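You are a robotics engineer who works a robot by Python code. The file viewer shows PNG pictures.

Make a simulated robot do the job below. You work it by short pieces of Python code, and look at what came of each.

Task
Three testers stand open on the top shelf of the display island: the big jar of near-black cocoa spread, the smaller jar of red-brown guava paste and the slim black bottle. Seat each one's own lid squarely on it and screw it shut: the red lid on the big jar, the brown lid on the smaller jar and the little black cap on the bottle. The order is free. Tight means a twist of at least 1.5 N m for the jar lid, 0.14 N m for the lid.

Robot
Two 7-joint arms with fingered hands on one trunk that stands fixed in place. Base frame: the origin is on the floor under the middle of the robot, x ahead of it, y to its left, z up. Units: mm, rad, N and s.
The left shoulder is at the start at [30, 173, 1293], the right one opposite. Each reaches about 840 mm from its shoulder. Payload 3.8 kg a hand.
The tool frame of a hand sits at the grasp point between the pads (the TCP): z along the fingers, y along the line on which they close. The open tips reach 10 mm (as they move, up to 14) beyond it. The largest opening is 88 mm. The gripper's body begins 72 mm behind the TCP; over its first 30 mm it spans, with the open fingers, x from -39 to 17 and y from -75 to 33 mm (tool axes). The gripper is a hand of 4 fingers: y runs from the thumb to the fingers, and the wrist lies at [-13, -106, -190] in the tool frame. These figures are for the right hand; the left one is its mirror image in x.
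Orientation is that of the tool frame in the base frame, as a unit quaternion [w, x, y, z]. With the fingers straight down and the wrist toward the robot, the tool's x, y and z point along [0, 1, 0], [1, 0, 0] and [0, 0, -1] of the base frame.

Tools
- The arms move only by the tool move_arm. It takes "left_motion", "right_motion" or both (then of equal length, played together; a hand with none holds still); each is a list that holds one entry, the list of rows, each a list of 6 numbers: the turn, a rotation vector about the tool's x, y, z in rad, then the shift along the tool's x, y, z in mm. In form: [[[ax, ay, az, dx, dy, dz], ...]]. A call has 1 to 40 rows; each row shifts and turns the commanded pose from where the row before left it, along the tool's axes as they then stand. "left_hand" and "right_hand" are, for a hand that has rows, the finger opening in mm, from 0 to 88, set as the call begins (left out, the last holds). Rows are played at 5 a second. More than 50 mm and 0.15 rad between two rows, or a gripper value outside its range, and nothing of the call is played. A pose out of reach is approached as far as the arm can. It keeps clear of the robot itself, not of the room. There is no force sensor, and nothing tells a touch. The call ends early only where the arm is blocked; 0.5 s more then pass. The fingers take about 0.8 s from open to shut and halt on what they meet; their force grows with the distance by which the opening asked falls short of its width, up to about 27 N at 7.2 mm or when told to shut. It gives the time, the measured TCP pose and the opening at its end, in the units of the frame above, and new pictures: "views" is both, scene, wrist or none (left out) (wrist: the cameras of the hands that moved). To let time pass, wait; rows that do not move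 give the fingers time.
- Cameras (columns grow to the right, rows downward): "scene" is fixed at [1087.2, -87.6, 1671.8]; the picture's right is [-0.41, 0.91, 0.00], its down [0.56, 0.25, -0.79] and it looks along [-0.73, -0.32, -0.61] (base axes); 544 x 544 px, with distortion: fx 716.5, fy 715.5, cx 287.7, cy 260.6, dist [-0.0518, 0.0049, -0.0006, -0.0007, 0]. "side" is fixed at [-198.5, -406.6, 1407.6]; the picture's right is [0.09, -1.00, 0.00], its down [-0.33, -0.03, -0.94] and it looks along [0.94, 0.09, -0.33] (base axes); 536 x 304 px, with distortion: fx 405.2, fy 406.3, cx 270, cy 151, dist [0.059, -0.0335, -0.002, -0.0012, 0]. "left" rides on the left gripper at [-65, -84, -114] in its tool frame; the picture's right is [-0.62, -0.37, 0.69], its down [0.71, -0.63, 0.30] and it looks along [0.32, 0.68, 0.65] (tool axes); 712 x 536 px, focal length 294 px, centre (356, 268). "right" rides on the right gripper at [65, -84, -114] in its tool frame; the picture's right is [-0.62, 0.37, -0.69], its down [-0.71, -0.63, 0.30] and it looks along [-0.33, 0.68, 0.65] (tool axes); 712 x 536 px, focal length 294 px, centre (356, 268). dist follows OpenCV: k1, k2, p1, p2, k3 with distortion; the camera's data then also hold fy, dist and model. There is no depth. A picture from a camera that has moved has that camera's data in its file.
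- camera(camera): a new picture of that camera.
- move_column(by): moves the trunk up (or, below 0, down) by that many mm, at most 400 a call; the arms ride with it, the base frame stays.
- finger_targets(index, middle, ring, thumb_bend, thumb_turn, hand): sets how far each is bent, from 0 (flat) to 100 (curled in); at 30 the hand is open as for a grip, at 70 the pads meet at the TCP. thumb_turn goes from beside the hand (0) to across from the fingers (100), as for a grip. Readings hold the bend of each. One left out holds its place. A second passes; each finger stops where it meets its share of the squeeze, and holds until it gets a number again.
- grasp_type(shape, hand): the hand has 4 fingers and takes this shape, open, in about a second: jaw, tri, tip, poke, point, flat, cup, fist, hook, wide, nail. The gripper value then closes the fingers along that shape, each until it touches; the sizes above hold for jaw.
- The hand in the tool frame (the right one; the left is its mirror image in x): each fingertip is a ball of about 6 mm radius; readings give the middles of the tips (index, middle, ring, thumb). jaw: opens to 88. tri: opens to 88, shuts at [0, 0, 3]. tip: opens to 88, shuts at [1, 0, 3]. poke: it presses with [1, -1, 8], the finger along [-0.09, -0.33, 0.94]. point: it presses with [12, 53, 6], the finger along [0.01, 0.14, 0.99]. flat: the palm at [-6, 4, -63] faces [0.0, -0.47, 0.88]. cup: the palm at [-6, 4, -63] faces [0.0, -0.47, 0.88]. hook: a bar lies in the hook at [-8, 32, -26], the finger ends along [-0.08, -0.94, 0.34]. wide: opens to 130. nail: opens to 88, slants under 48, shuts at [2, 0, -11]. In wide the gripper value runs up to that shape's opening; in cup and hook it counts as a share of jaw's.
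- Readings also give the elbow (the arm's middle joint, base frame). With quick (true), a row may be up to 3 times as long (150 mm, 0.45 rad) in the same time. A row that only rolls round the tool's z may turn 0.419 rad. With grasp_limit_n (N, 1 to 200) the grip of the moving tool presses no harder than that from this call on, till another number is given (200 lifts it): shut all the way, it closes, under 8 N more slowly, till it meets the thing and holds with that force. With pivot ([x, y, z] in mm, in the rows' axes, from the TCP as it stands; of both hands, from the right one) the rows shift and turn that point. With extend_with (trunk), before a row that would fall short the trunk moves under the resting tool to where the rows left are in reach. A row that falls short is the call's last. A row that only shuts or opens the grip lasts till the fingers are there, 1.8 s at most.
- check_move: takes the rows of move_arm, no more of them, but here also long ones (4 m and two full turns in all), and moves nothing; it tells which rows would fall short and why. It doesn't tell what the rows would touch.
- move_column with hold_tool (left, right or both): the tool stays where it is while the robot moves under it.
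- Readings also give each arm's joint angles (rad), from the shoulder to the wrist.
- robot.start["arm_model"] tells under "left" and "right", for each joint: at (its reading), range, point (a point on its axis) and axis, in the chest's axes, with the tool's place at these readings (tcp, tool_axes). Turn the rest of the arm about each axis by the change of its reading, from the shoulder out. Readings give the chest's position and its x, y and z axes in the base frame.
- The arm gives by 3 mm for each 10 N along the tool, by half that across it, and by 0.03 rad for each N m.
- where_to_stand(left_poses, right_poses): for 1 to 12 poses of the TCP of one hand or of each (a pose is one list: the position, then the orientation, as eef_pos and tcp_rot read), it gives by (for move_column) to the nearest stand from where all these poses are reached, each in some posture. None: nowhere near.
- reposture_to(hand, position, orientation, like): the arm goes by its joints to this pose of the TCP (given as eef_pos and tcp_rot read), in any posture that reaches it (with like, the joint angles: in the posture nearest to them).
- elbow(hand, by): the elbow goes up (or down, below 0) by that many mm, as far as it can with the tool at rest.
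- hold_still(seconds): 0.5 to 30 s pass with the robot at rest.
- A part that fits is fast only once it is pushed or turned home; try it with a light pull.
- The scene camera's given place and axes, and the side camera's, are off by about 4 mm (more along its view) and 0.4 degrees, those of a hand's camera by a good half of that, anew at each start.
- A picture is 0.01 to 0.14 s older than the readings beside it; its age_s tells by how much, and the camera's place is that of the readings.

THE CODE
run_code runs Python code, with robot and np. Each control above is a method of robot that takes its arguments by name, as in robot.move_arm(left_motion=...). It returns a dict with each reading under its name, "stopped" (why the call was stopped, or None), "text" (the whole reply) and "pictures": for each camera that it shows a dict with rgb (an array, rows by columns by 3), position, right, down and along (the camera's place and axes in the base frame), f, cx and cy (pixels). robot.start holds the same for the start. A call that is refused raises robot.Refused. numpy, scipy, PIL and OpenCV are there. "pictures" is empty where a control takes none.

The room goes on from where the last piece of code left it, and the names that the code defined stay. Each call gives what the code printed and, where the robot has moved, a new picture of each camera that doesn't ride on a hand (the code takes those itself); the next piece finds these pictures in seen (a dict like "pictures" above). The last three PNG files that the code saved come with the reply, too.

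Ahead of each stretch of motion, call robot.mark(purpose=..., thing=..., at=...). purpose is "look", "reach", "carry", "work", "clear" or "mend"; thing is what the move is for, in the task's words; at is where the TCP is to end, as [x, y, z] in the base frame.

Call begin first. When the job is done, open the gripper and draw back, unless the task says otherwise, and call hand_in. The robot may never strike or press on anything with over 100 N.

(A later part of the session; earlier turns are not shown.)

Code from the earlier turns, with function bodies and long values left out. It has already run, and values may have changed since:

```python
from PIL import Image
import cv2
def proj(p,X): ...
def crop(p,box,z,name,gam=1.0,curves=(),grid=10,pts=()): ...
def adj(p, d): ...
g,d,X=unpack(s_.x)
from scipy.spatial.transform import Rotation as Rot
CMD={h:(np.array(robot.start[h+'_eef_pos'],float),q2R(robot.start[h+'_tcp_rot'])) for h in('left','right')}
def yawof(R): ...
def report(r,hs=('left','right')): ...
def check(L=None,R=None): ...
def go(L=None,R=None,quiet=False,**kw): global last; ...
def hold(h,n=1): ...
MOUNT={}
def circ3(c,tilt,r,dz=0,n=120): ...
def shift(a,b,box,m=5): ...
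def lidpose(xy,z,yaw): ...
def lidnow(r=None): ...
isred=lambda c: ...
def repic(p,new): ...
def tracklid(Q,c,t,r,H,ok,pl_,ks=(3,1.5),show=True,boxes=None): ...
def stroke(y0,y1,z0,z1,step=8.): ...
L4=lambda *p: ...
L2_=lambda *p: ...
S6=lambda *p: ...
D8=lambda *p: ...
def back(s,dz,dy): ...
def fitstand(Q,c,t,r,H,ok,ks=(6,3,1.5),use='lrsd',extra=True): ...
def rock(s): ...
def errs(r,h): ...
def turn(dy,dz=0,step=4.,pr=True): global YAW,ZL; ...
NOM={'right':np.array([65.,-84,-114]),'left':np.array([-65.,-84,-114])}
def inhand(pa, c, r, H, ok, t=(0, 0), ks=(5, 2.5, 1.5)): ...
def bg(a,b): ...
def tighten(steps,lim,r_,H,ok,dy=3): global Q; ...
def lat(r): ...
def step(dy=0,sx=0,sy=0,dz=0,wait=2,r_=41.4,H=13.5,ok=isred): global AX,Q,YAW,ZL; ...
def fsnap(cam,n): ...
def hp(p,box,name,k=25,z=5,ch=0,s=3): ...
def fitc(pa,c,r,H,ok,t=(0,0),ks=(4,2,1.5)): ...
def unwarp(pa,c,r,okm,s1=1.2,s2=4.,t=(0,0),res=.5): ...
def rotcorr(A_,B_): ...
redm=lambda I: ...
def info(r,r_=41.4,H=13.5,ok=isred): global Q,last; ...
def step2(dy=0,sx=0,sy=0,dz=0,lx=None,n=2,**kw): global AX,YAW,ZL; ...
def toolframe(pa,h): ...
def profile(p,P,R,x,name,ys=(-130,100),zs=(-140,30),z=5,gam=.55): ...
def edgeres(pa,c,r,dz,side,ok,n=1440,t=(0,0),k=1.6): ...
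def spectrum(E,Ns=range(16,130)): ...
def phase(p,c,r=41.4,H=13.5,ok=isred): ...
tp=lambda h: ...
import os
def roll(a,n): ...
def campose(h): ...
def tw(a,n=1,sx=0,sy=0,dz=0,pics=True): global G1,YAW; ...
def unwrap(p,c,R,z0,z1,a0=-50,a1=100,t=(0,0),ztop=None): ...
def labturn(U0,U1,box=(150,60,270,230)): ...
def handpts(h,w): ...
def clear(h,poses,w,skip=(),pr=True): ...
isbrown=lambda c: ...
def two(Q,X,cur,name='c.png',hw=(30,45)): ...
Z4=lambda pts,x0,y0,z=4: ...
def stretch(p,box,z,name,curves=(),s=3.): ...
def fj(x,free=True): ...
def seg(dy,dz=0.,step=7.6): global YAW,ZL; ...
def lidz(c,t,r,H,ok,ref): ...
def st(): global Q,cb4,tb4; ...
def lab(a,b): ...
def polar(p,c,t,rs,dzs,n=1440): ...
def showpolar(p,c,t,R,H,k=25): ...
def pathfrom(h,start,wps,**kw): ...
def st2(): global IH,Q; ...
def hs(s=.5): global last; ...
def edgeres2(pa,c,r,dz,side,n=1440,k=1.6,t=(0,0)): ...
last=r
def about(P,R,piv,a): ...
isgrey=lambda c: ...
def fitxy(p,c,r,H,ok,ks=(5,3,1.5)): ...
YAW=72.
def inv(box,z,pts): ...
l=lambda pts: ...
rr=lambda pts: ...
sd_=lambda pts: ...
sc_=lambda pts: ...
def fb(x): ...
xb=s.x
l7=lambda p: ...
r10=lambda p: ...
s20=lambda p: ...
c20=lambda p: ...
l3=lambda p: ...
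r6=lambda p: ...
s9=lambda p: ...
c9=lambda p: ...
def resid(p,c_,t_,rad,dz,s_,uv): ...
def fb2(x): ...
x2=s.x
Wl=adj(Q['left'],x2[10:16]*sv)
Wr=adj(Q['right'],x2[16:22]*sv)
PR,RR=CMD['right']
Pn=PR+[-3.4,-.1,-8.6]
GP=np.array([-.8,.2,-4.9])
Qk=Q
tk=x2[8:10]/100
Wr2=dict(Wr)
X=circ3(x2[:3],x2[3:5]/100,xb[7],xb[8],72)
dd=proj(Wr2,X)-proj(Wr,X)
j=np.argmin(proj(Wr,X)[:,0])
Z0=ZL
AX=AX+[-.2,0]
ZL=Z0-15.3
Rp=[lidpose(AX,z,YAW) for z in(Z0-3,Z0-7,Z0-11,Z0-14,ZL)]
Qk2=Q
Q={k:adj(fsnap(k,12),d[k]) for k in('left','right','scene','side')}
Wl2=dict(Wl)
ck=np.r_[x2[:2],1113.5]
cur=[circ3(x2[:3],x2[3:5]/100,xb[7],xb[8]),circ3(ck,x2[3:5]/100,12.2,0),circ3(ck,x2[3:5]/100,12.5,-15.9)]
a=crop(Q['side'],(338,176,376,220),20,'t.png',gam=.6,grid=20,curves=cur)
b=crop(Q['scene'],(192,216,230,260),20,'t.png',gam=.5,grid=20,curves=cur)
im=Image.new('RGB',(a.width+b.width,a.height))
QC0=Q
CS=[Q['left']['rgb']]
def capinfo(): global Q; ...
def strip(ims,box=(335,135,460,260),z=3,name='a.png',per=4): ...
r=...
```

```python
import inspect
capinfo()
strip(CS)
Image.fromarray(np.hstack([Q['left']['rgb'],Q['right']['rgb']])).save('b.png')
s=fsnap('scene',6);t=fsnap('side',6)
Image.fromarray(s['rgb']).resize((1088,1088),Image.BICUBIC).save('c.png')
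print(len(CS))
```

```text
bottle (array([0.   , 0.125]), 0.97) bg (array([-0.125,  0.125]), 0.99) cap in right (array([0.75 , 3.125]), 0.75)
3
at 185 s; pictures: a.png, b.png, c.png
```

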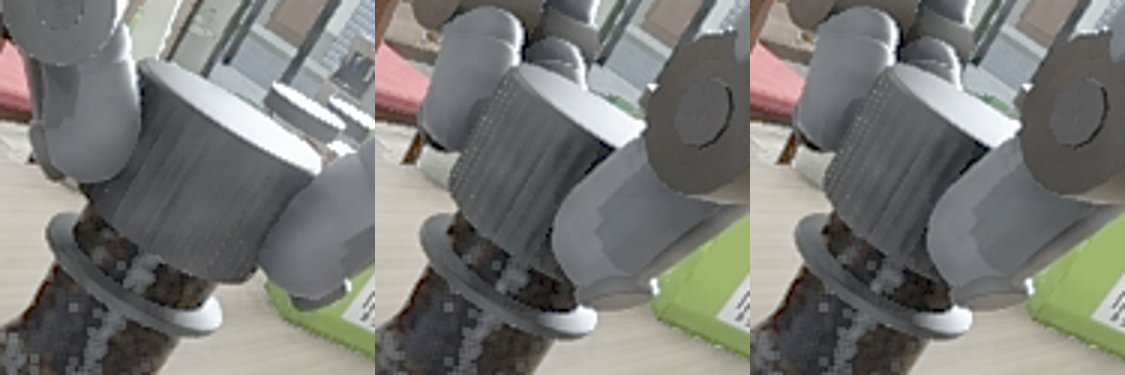

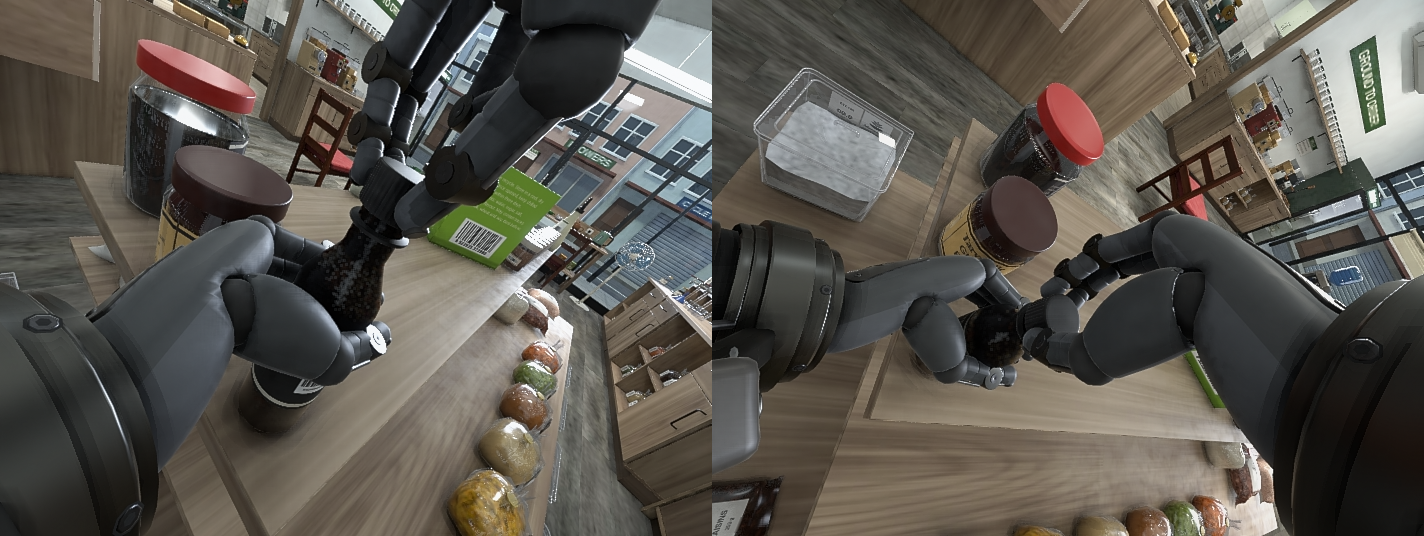

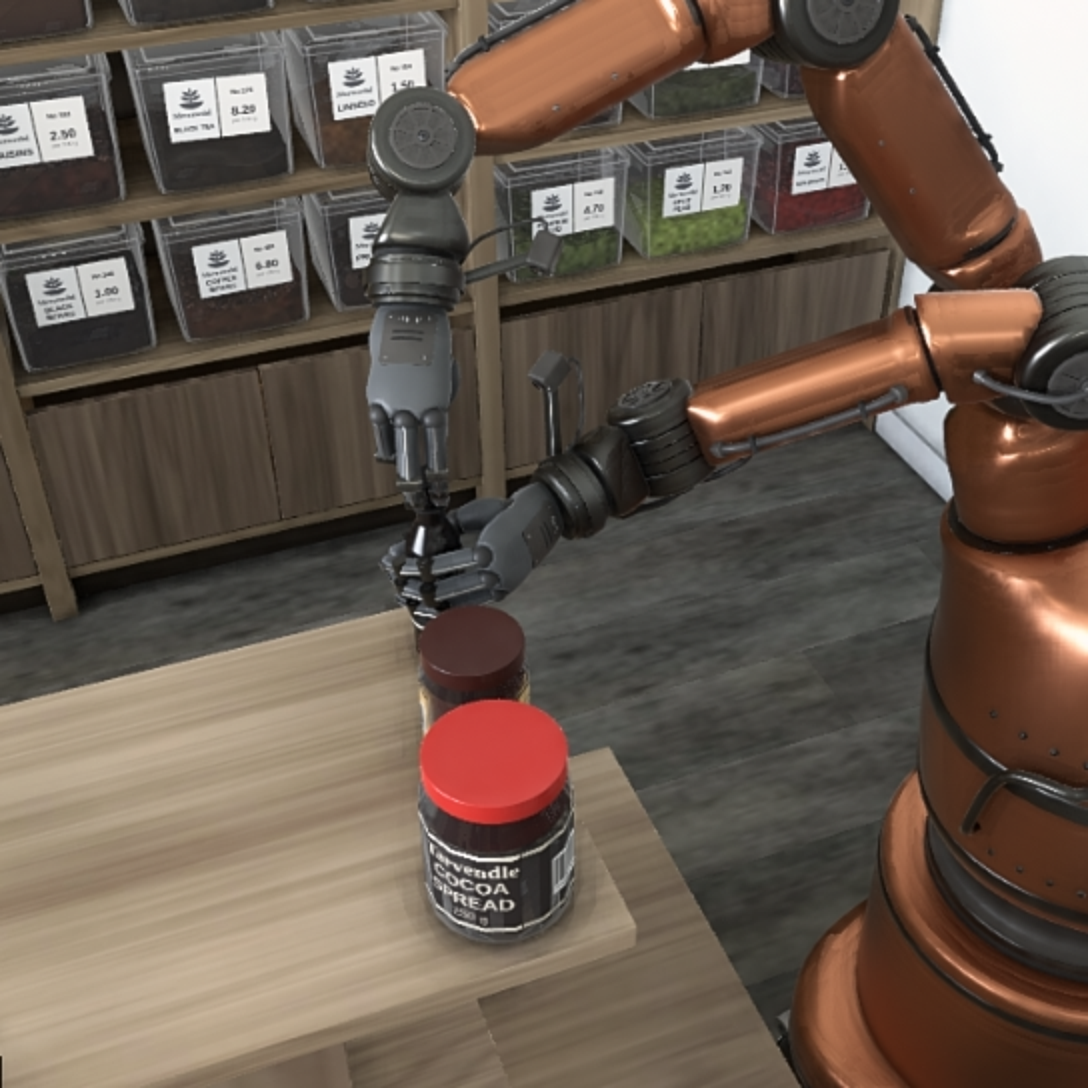

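```python
robot.mark(purpose='work',thing='little black cap',at=[412,-490,1105])
for k in range(2):
    r,tR,tL=seg(53,-.33,step=8.)
    capinfo()
    tipx=r['right_fingertips'][3][0]
    if abs(tL)>.004 or tR>.014 or abs(tipx)>4: break
strip(CS[-4:])
```

```text
t 186.4 yaw -34 R [-0.5  0.7  3.8] [ 0.004 -0.003 -0.001] L [ 2.1 -0.1  1. ] [ 0.001 -0.002  0.003] 
    Rt [[7.4, 13.2, 3.7], [-6.7, 15.1, 2.1], [-20.8, -4.2, -54.7], [1.6, -15.9, 2.2]]
    bottle (array([0.125, 0.25 ]), 0.95) bg (array([-0.125,  0.375]), 0.98) cap in right (array([-0.875,  3.25 ]), 0.46)
t 188.2 yaw -87 R [-0.5  0.7  2.8] [ 0.002  0.    -0.004] L [2.2 0.2 1. ] [ 0.001 -0.002  0.003] 
    Rt [[7.4, 13.2, 3.7], [-6.7, 15.1, 2.1], [-20.8, -4.2, -54.7], [-0.4, -15.4, 1.1]]
    bottle (array([-0.25 ,  0.125]), 0.94) bg (array([0. , 0.5]), 0.98) cap in right (array([3.375, 2.   ]), 0.41)
at 188 s; pictures: scene, side, a.png
```

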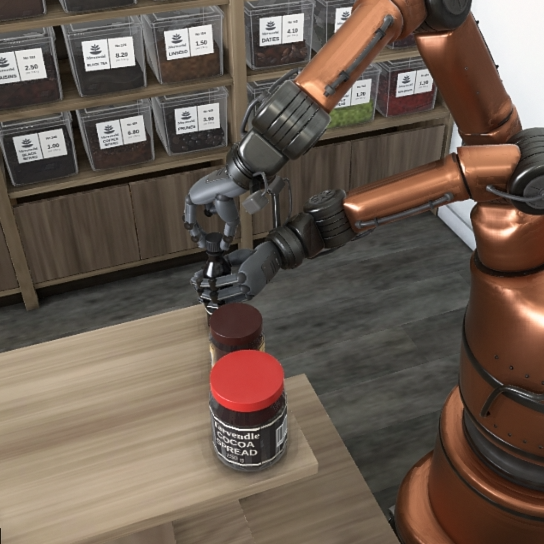

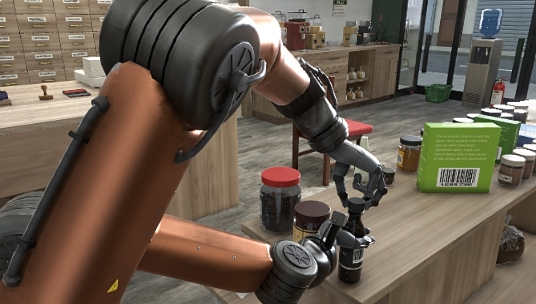

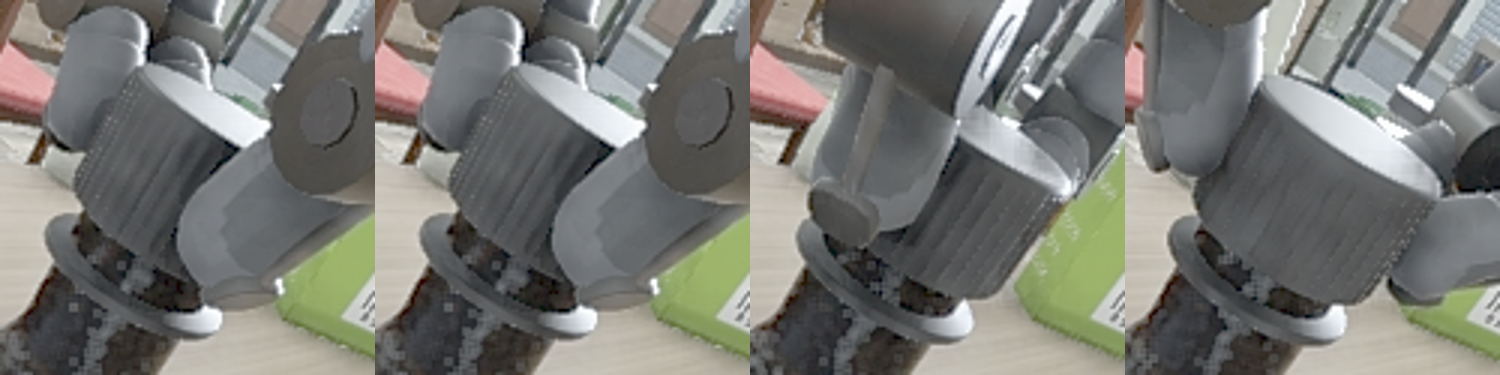

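```python
print(last['text'])
for dy in (40,55):
    n=int(np.ceil(dy/8))
    check(None,[lidpose(AX,ZL-.3*(i+1)/n,YAW-dy*(i+1)/n) for i in range(n)])
print(x2,xb)
strip([CS[0],CS[-1]],z=6,box=(340,140,450,255))
```

```text
time: 188.2
left_eef_pos: [422.4, -517.2, 1040.1]
left_tcp_rot: [0.507, 0.431, 0.657, -0.354]
left_grip_width: 15.4
left_shape: wide
left_bend: [69.0, 70.0, 62.0, 63.0, 100.0]
left_fingertips: [[-5.7, 9.4, 2.2], [8.9, 8.3, 1.0], [23.0, 14.8, 0.2], [1.2, -9.3, -0.8]]
left_joint angles: [-1.166, 1.546, -0.007, 0.784, 1.237, -0.716, 0.305]
left_elbow: [159.1, -114.1, 1168.3]
right_eef_pos: [413.4, -492.2, 1107.5]
right_tcp_rot: [-0.001, 1.0, 0.024, 0.0]
right_grip_width: 19.0
right_shape: tri
right_bend: [65.0, 62.0, 100.0, 61.0, 100.0]
right_fingertips: [[7.4, 13.2, 3.7], [-6.7, 15.1, 2.1], [-20.8, -4.2, -54.7], [-0.4, -15.4, 1.1]]
right_joint angles: [0.323, 0.178, -0.023, 1.66, -1.049, 1.112, 1.58]
right_elbow: [118.7, -308.3, 1376.0]
right joints allow a turn about the tool's z of: [1.047, -0.873]
trunk travel left (down, up): [-100.0, 490.0]
chest position: [0.1, -0.5, 1092.0]
chest axes: [[1.0, 0.0, 0.0], [0.0, 1.0, 0.0001], [0.0, -0.0001, 1.0]]
every row is in reach
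right fingertips at the last pose, as now bent (base frame): [[411.0, -507.0, 1103.0], [398.0, -500.0, 1104.0], [399.0, -477.0, 1161.0], [423.0, -480.0, 1104.0]]
every row is in reach
right fingertips at the last pose, as now bent (base frame): [[407.0, -506.0, 1103.0], [397.0, -496.0, 1104.0], [403.0, -474.0, 1161.0], [425.0, -483.0, 1104.0]]
[ 416.409 -491.744 1109.701    0.586    1.155  420.397 -491.448 1135.936   -1.443    2.993    0.915    0.596    0.992   -1.057   -0.079    0.039    2.214
    0.691    0.173   -0.358    0.34    -0.213   12.534   15.88 ] [ 408.316 -470.267 1110.491   -4.722   -5.136    9.784    8.559   12.862  -17.169   20.172 -116.202   20.171 -146.735    0.041    0.46     1.42    -0.292
    0.035   -0.172    2.058    0.568    1.086   -0.082    0.969   -0.115]
at 188 s; pictures: scene, side, a.png
```

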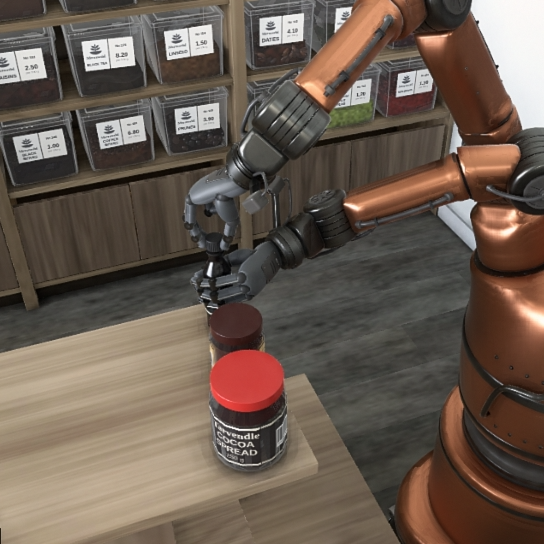

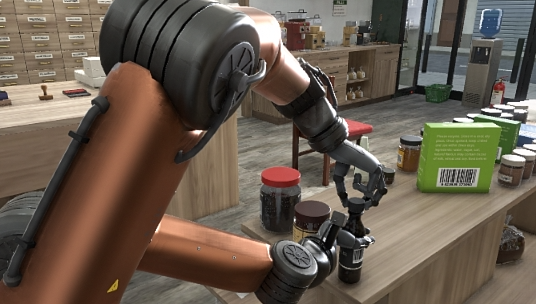

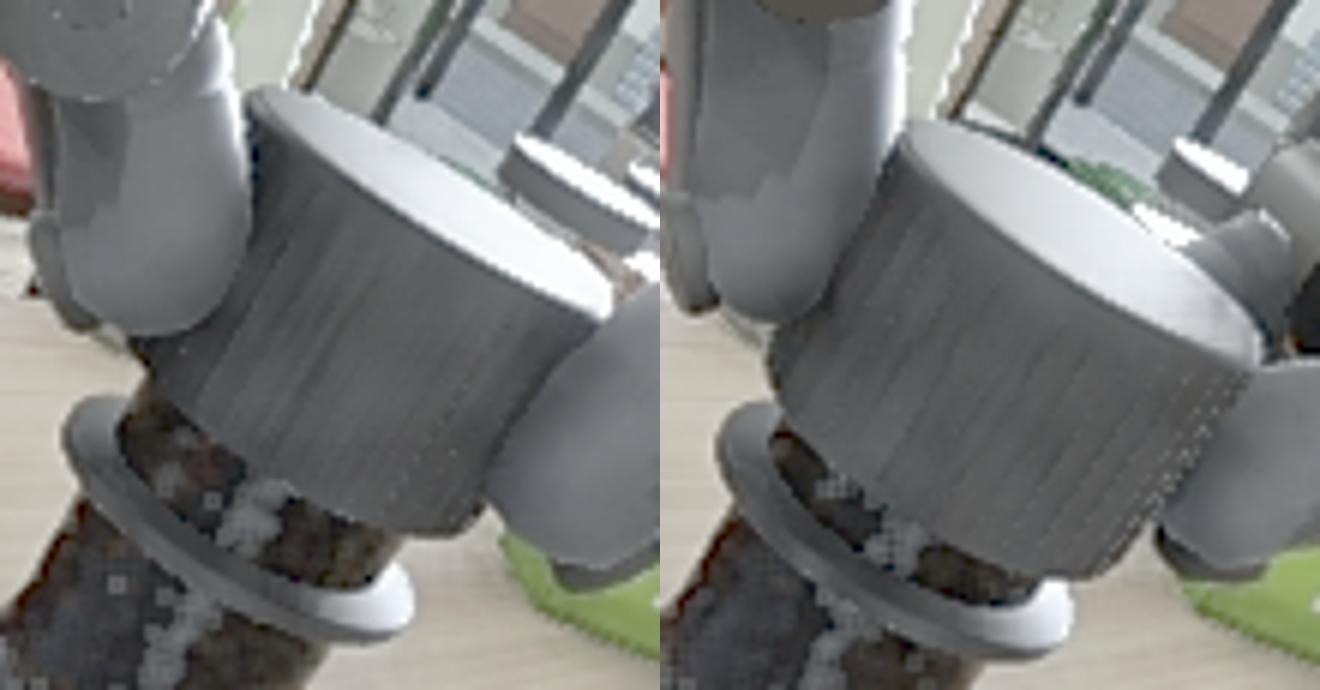

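```python
for k in range(2):
    r,tR,tL=seg(26,-.2,step=6.6)
    capinfo()
    tipx=r['right_fingertips'][3][0]
    if abs(tL)>.006 or abs(tR)>.012 or abs(tipx)>4: break
strip(CS[-3:],z=4)
print(last['text'])
```

```text
t 189.5 yaw -113 R [-0.5 -0.1  3.6] [-0.002  0.002  0.003] L [2.4 0.2 1. ] [ 0.001 -0.002  0.003] 
    Rt [[7.0, 12.4, 2.5], [-6.7, 15.1, 2.1], [-20.8, -4.2, -54.7], [-0.4, -15.4, 1.1]]
    bottle (array([-1.25 , -0.125]), 0.91) bg (array([0.125, 0.75 ]), 0.98) cap in right (array([2.5  , 1.875]), 0.37)
t 190.7 yaw -139 R [0.1 0.5 3.3] [ 0.003  0.001 -0.005] L [1.7 1.  2.7] [-0.002 -0.005  0.003] 
    Rt [[7.0, 12.4, 2.5], [-6.7, 15.1, 2.1], [-20.8, -4.2, -54.7], [-0.4, -15.4, 1.1]]
    bottle (array([-2.75,  0.5 ]), 0.91) bg (array([0.25 , 0.875]), 0.99) cap in right (array([3.125, 2.   ]), 0.39)
time: 190.7
left_eef_pos: [421.9, -516.4, 1041.8]
left_tcp_rot: [0.509, 0.431, 0.656, -0.354]
left_grip_width: 15.7
left_shape: wide
left_bend: [70.0, 70.0, 63.0, 62.0, 100.0]
left_fingertips: [[-5.0, 9.2, 1.0], [8.9, 7.0, 0.9], [22.9, 13.6, 1.2], [1.4, -8.9, -0.5]]
left_joint angles: [-1.166, 1.545, -0.009, 0.787, 1.236, -0.714, 0.307]
left_elbow: [160.1, -115.1, 1168.3]
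right_eef_pos: [413.9, -493.1, 1107.6]
right_tcp_rot: [-0.001, 0.909, -0.417, -0.001]
right_grip_width: 18.9
right_shape: tri
right_bend: [65.0, 62.0, 100.0, 61.0, 100.0]
right_fingertips: [[7.0, 12.4, 2.5], [-6.7, 15.1, 2.1], [-20.8, -4.2, -54.7], [-0.4, -15.4, 1.1]]
right_joint angles: [0.253, 0.489, -0.124, 1.18, -0.82, 1.709, 2.135]
right_elbow: [206.9, -312.5, 1326.6]
right joints allow a turn about the tool's z of: [0.175, -1.745]
trunk travel left (down, up): [-100.0, 490.0]
chest position: [0.5, -0.5, 1092.0]
chest axes: [[1.0, 0.0, -0.0004], [0.0, 1.0, 0.0001], [0.0004, -0.0001, 1.0]]
at 191 s; pictures: scene, side, a.png
```

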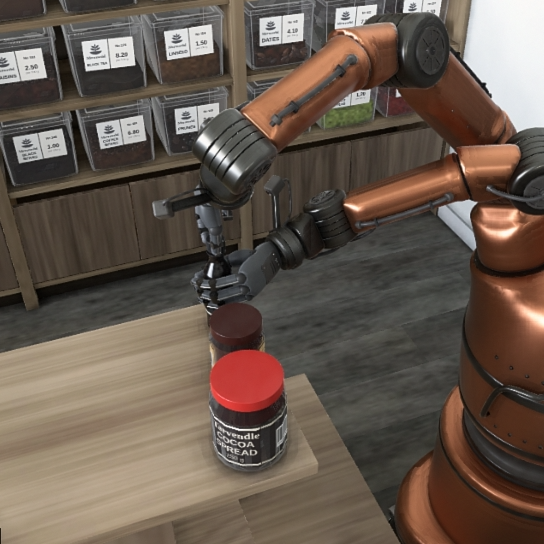

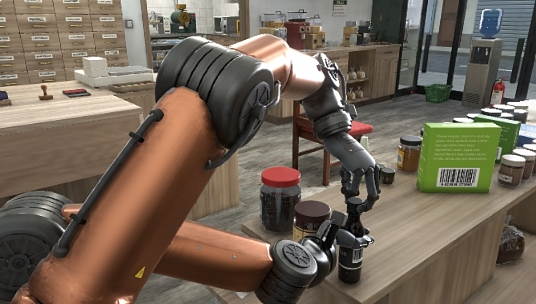

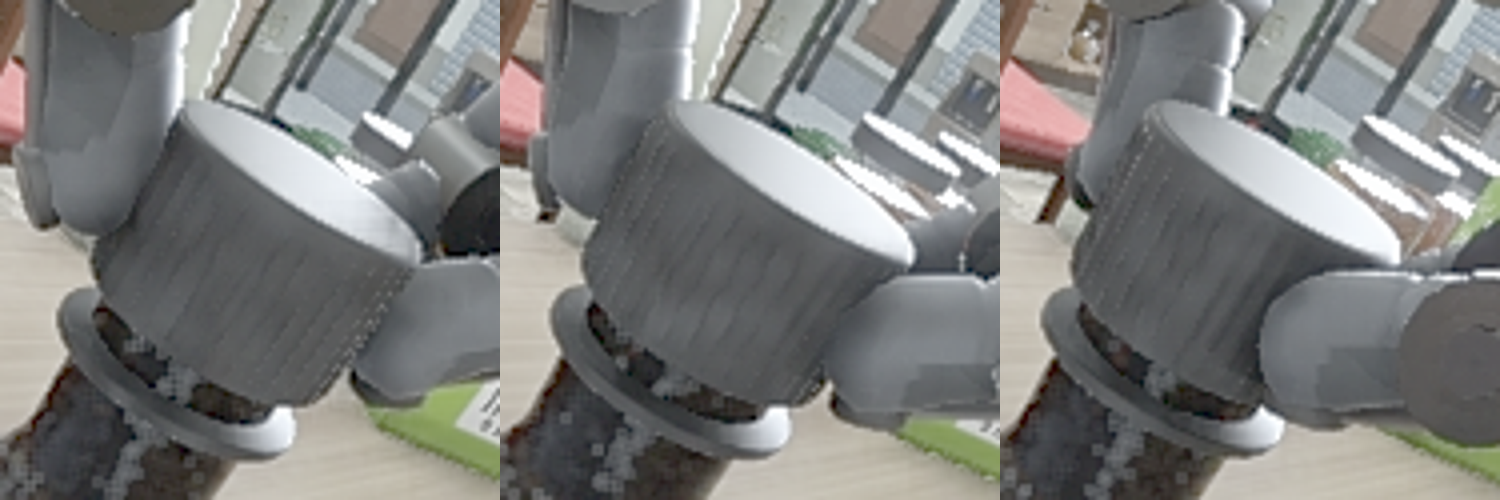

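```python
Ql=adj(fsnap('left',16),d['left'])
print(Ql['position'],Wl['position'],Ql['along'],Wl['along'])
def zoomov(p,curves,box=(335,140,455,260),z=9,name='a.png',g=.45):
    im=Image.fromarray((255*(p['rgb']/255.)**g).astype(np.uint8)).crop(box).resize(((box[2]-box[0])*z,(box[3]-box[1])*z),Image.BICUBIC)
    a=np.array(im)
    for X,col in curves:
        u=(proj(p,X)-box[:2]+.5)*z
        for q in u: cv2.circle(a,(int(q[0]),int(q[1])),1,col,-1)
    Image.fromarray(a).save(name)
c0=np.array([416.4,-491.7,1113.])
zoomov(Ql,[(circ3(c0,[0,0],12.5),(255,0,0)),(circ3(c0,[0,0],12.5,-15.9),(255,0,0)),(circ3([416.4,-491.7,1092.5],[0,0],12.9),(0,255,0))])
```

```text
[ 309.418 -457.031 1132.293] [ 310.844 -458.916 1132.426] [ 0.834 -0.264 -0.484] [ 0.83  -0.266 -0.49 ]
at 191 s; pictures: a.png
```

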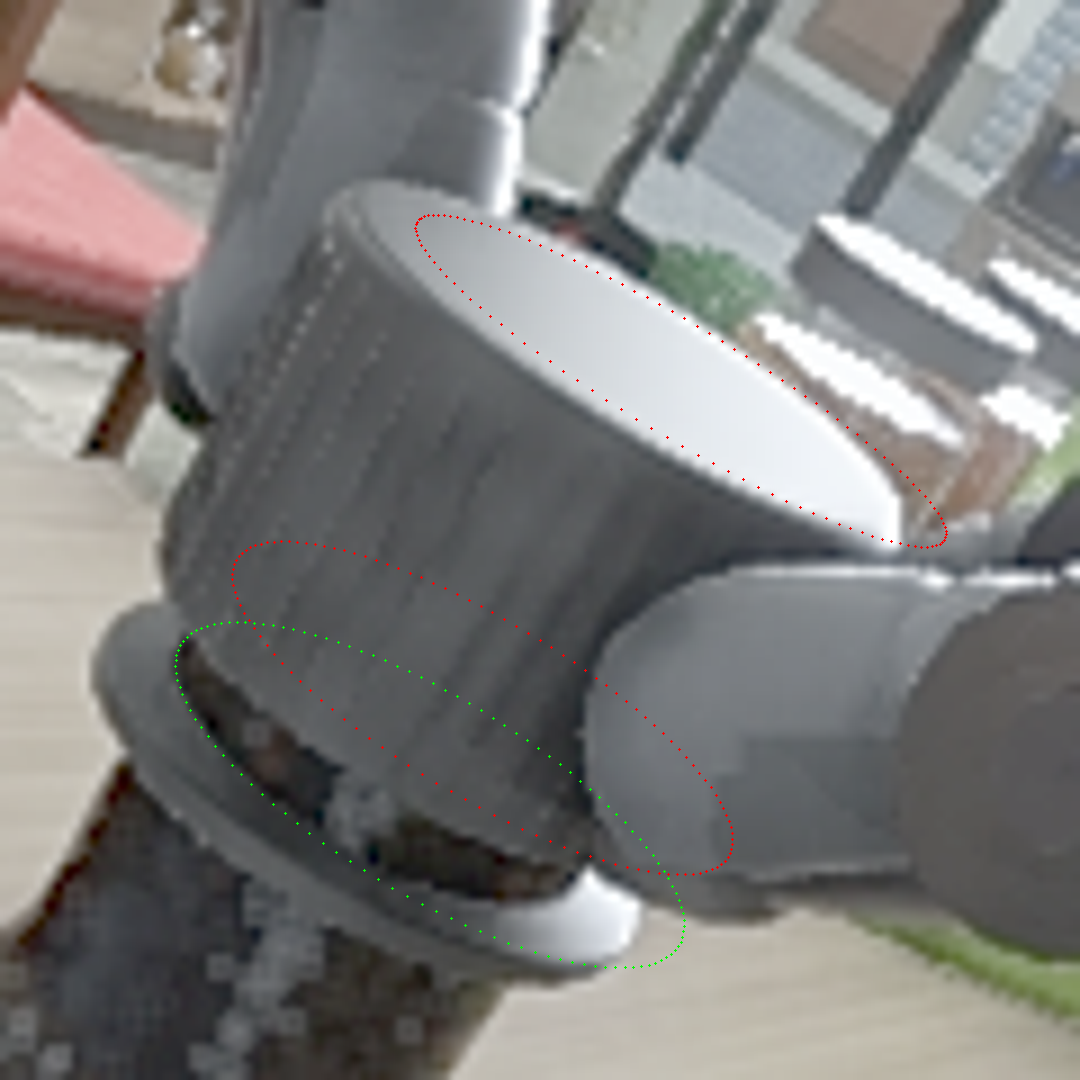

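```python
from scipy.optimize import least_squares
def asWl(p):
    q=dict(Wl);q['rgb']=p['rgb'];q['f32']=p.get('f32');return q
def pix(pts,box=(335,140,455,260),z=9): return np.array(pts,float)/z-.5+box[:2]
def dist2curve(p,X,u):
    U=proj(p,X);return np.min(np.linalg.norm(U[None]-u[:,None],axis=2),1)
top=pix([(365,178),(430,187),(560,238),(700,325),(830,430),(895,500),(325,215),(420,305),(520,385),(650,460),(780,520)])
bot=pix([(162,560),(190,635),(260,705),(340,765),(430,815),(520,850)])
col=pix([(92,680),(115,630),(125,750),(200,830),(300,905),(400,955),(500,982),(590,975),(638,920)])
W=asWl(Ql)
lat=np.cross([0,0,1],[416.4-Wl['position'][0],-491.7-Wl['position'][1],0]);lat/=np.linalg.norm(lat);fw=np.cross(lat,[0,0,1])
def res(x):
    c=np.r_[x[:3]];
    return np.r_[dist2curve(W,circ3(c,x[3:5],12.2,0,720),top),dist2curve(W,circ3(c,x[3:5],12.53,-15.9,720),bot),dist2curve(W,circ3(c,x[3:5],12.9,x[5],720),col),x[3:5]*20]
s_=least_squares(res,[416.4,-491.7,1113,0,0,-21]);print(s_.x.round(3),np.abs(s_.fun).mean())
x=s_.x
zoomov(W,[(circ3(x[:3],x[3:5],12.2),(255,0,0)),(circ3(x[:3],x[3:5],12.53,-15.9),(255,0,0)),(circ3(x[:3],x[3:5],12.9,x[5]),(0,255,0)),(circ3([416.4,-491.7,1092.5],[0,0],12.9),(0,0,255))])
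```

```text
[ 413.734 -489.623 1112.999   -0.027   -0.039  -21.375] 0.5749798294825
at 191 s; pictures: a.png
```

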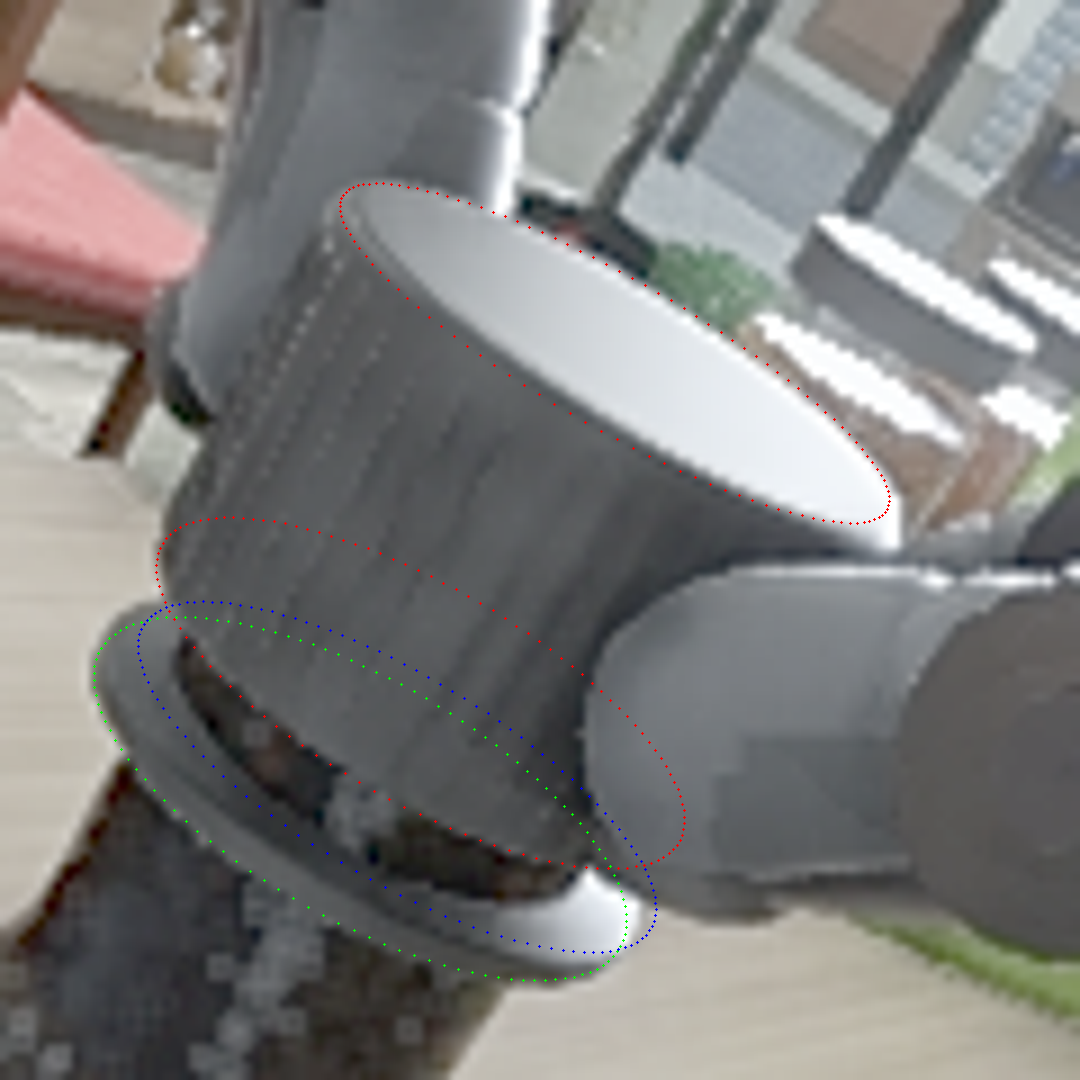

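```python
AX=np.array([413.4,-493.0]);GP=np.array([-.3,0,-6.5]);ZL=1113.0
P,R=CMD['right'];back=np.radians(209)
wts=np.array([.5,1,1,1,1,1,1,1,1,.55]);angs=-np.cumsum(wts)/wts.sum()*(back-.08)
Rp=hold('right',1)+[(P,R@Rot.from_rotvec([0,0,a]).as_matrix()) for a in angs]+[lidpose(AX,ZL,70)]
print(np.diff(angs).round(3),yawof(Rp[-2][1]),Rp[-1][0],P)
check(None,Rp)
```

```text
[-0.394 -0.394 -0.394 -0.394 -0.394 -0.394 -0.394 -0.394 -0.217] 65.41633763895341 [ 413.118 -492.897 1106.5  ] [ 413.791 -493.644 1104.31 ]
every row is in reach
right fingertips at the last pose, as now bent (base frame): [[410.0, -478.0, 1105.0], [424.0, -480.0, 1106.0], [431.0, -503.0, 1163.0], [407.0, -507.0, 1106.0]]
at 191 s; pictures: scene, side
```

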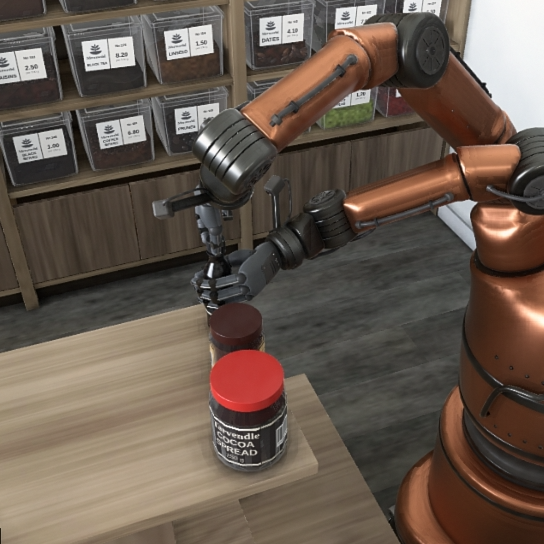

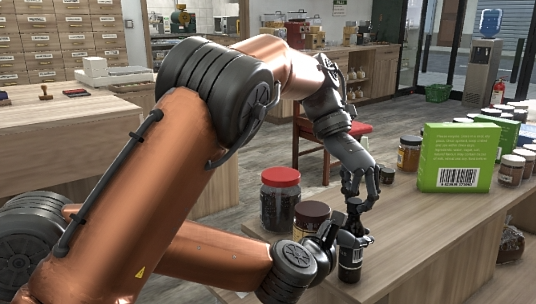

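```python
robot.mark(purpose='reach',thing='little black cap',at=[413,-493,1106.5])
P,R=CMD['right']
r=go(R=[(P+[0,0,2.2],R)]*2,right_hand=48)
if r['right_fingertips'][3][1]<-24 and r['right_fingertips'][0][1]>24:
    P,R=CMD['right']
    wts=np.array([.5,1,1,1,1,1,1,1,1,1,1,.55]);angs=-np.cumsum(wts)/wts.sum()*(back-.08)
    Rp=[(P,R@Rot.from_rotvec([0,0,a]).as_matrix()) for a in angs]+[lidpose(AX,ZL,70)]
    r=go(R=Rp);YAW=70.
    capinfo();strip(CS[-2:],z=5)
    print(campose('right'))
    Image.fromarray(np.hstack([Q['left']['rgb'],Q['right']['rgb']])).save('b.png')
```

```text
t 191.5 stopped None
right [ 413.5 -493.4 1108. ] err [-0.3  0.2  1.5] [ 0.004  0.005 -0.001] yaw -139.0 w 36.6 tips [[8.4, 24.9, 2.4], [-6.4, 25.9, 3.0], [-21.3, -5.1, -53.3], [0.1, -26.9, 2.8]]
t 194.8 stopped None
right [ 412.  -493.  1108.5] err [-1.1 -0.1  2. ] [ 0.004  0.001 -0.003] yaw 69.9 w 48.0 tips [[8.1, 29.8, 2.8], [-6.8, 29.6, 3.0], [-21.5, -5.6, -46.0], [0.0, -31.1, 2.3]]
    bottle (array([-3.  , -0.75]), 0.91) bg (array([0.25, 0.25]), 0.96) cap in right (array([-2.5 , -5.25]), 0.73)
(array([1.5, 1.7, 0.7]), array([ 0.005, -0.002, -0.003]))
at 195 s; pictures: scene, side, a.png, b.png
```

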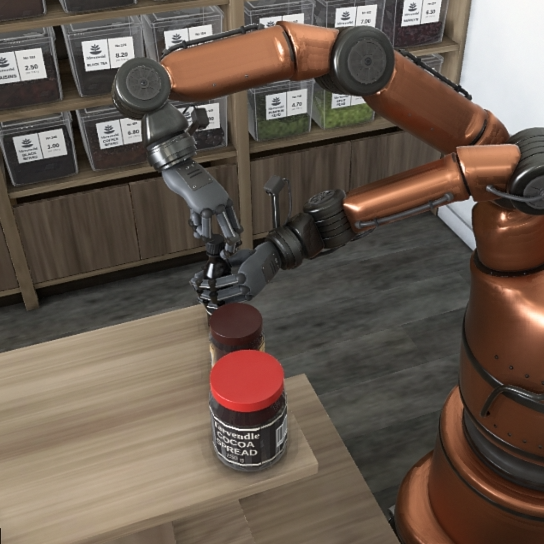

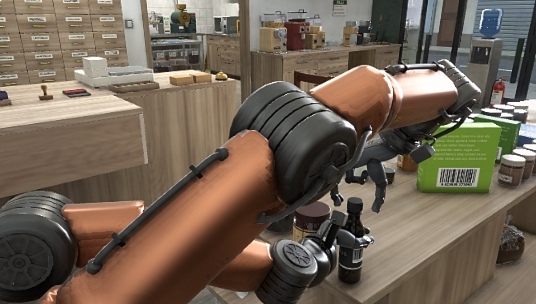

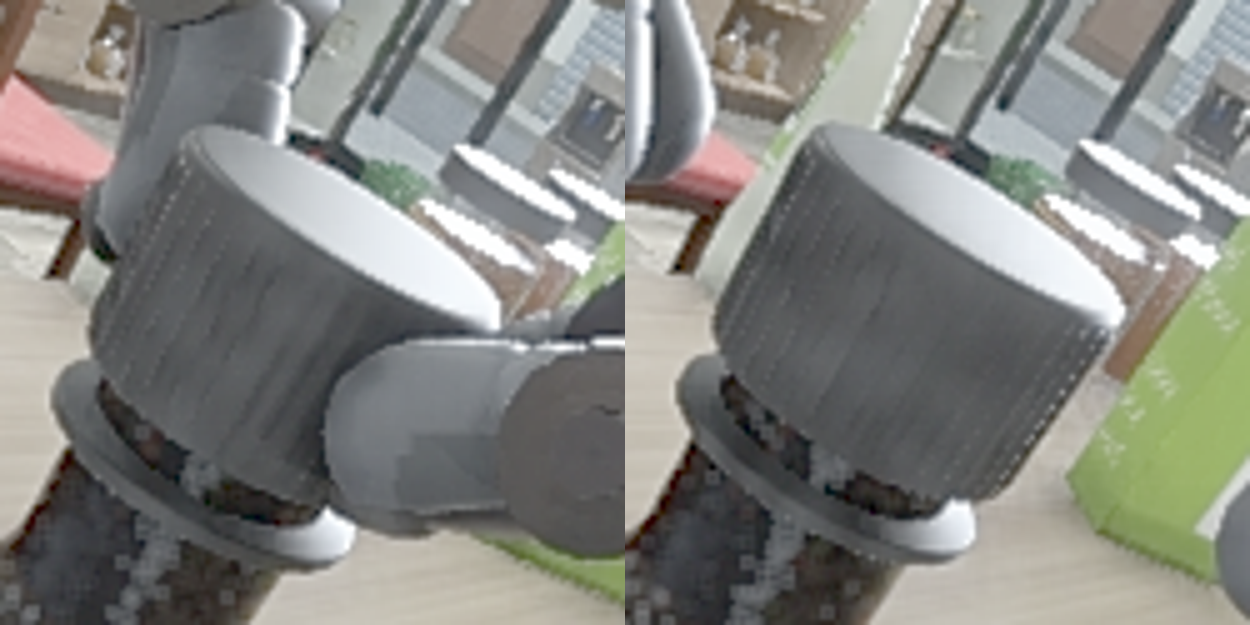

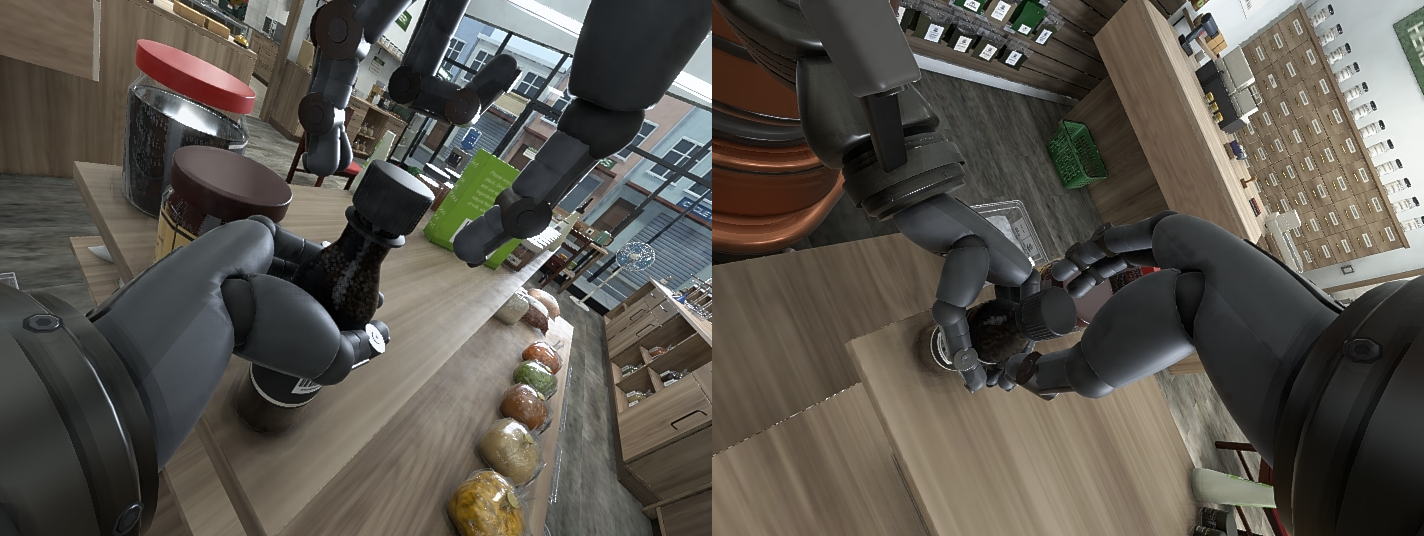

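```python
Qr=adj(fsnap('right',16),d['right'])
def toolcam(p,h):
    # camera in tool frame, calibrated
    q=dict(p);Rm=MOUNT[h][1];q['position']=np.array(NOM[h],float);q['right'],q['down'],q['along']=Rm.T
    return adj(q,d[h])
Tr=toolcam(Qr,'right')
zoomov(Tr,[(circ3([0,0,-5],[0,0],12.5),(255,0,0)),(circ3([0,0,-5+15.9],[0,0],12.5),(0,255,0))],box=(290,265,390,365),z=10)
```

```text
at 195 s; pictures: a.png
```

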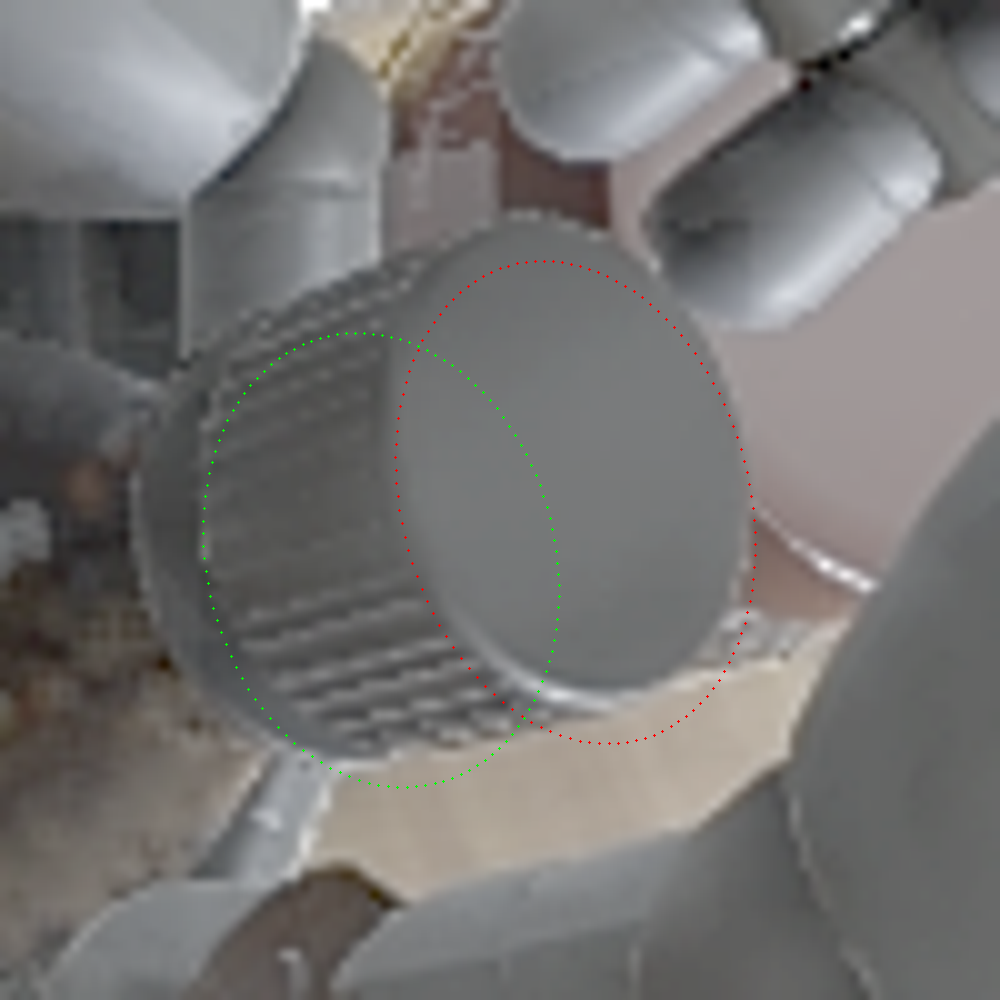

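```python
bx=(290,265,390,365)
topR=pix([(530,212),(600,232),(655,278),(715,370),(745,470),(745,560),(715,640),(660,690),(590,705),(520,688),(450,620),(405,530),(385,430),(395,340),(440,260)],bx,10)
botR=pix([(205,410),(195,500),(215,610),(270,700),(340,755)],bx,10)
def res(x): return np.r_[dist2curve(Tr,circ3(x,[0,0],12.4,0,720),topR),dist2curve(Tr,circ3(x,[0,0],12.5,15.9,720),botR)*.5]
s_=least_squares(res,[0,1,-5.]);print(s_.x.round(2),np.abs(s_.fun).mean())
for z in(-4,-5,-6,-7):
    s2=least_squares(lambda x:res(np.r_[x,z]),[0,1.]);print(z,s2.x.round(2),np.abs(s2.fun).mean().round(2))
# left view: finger tips vs cap
Ql=asWl(fsnap('left',12))
P,R=CMD['right'];tips=np.array(last['right_fingertips'])
im=(255*(Ql['rgb']/255.)**.5).astype(np.uint8);z=4;b=(290,110,540,290)
a=np.array(Image.fromarray(im).crop(b).resize(((b[2]-b[0])*z,(b[3]-b[1])*z),Image.BICUBIC))
for t in tips[[0,1,3]]:
    X=P+R@t;u=(proj(Ql,X)[0]-b[:2]+.5)*z;rr=6*Ql['f']/((X-Ql['position'])@Ql['along'])*z
    cv2.circle(a,(int(u[0]),int(u[1])),int(rr),(255,0,0),1)
Image.fromarray(a).save('a.png')
```

```text
[ 3.06 -0.7  -7.57] 0.23761367271738046
-4 [1.11 1.99] 0.59
-5 [1.63 1.22] 0.44
-6 [2.19 0.46] 0.3
-7 [ 2.74 -0.27] 0.23
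at 195 s; pictures: a.png
```

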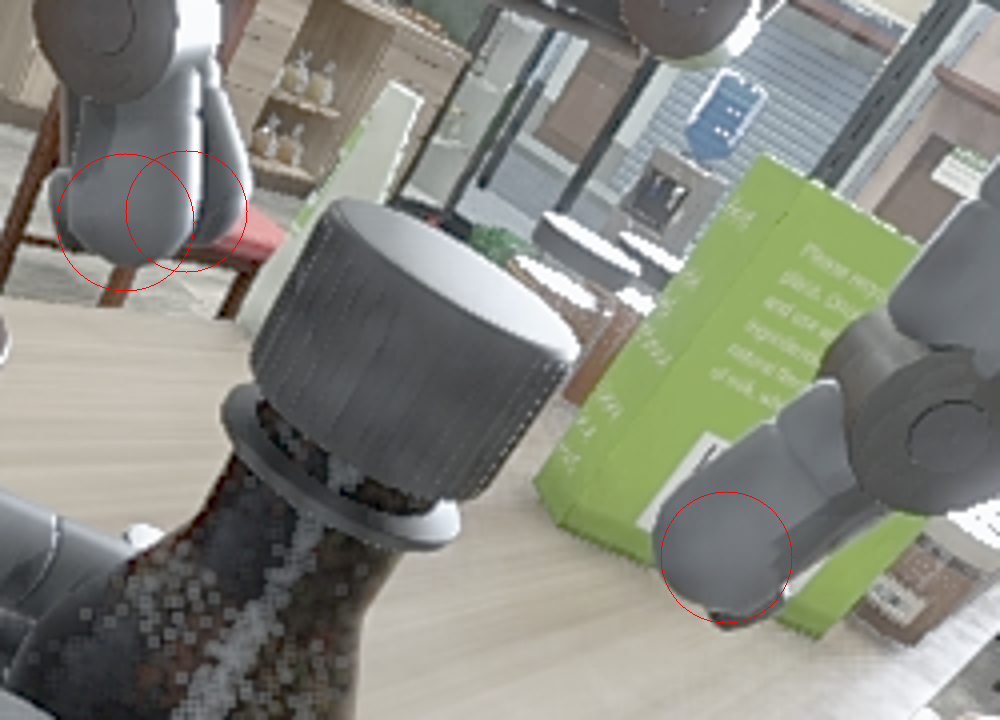

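```python
AX=np.array([411.9,-492.0]);GP=np.array([-.8,0.1,-6.8]);ZL=1113.0
robot.mark(purpose='work',thing='little black cap',at=[412,-492,1105])
r=go(R=[lidpose(AX,ZL,70)]*4,right_hand=8,grasp_limit_n=16)
capinfo();strip(CS[-2:],z=5)
def tipcentre(r):
    t=np.array(r['right_fingertips'])[[0,1,3],:2];A=2*(t[1:]-t[0]);b=(t[1:]**2).sum(1)-(t[0]**2).sum();c=np.linalg.solve(A,b);return c.round(1),np.linalg.norm(t[0]-c).round(1)
print(tipcentre(r),r['right_bend'])
```

```text
t 196.2 stopped None
right [ 411.1 -491.1 1107. ] err [-0.   0.7  0.8] [ 0.006 -0.001 -0.005] yaw 69.7 w 18.3 tips [[7.5, 12.8, 3.1], [-6.4, 16.0, 3.0], [-21.2, -6.0, -49.8], [-0.3, -15.4, 2.4]]
    bottle (array([-2.625, -0.5  ]), 0.91) bg (array([0.375, 0.125]), 0.99) cap in right (array([-0.875,  0.125]), 0.95)
(array([-2.7,  0.4]), np.float64(16.0)) [63.0, 61.0, 98.0, 61.0, 100.0]
at 196 s; pictures: scene, side, a.png
```

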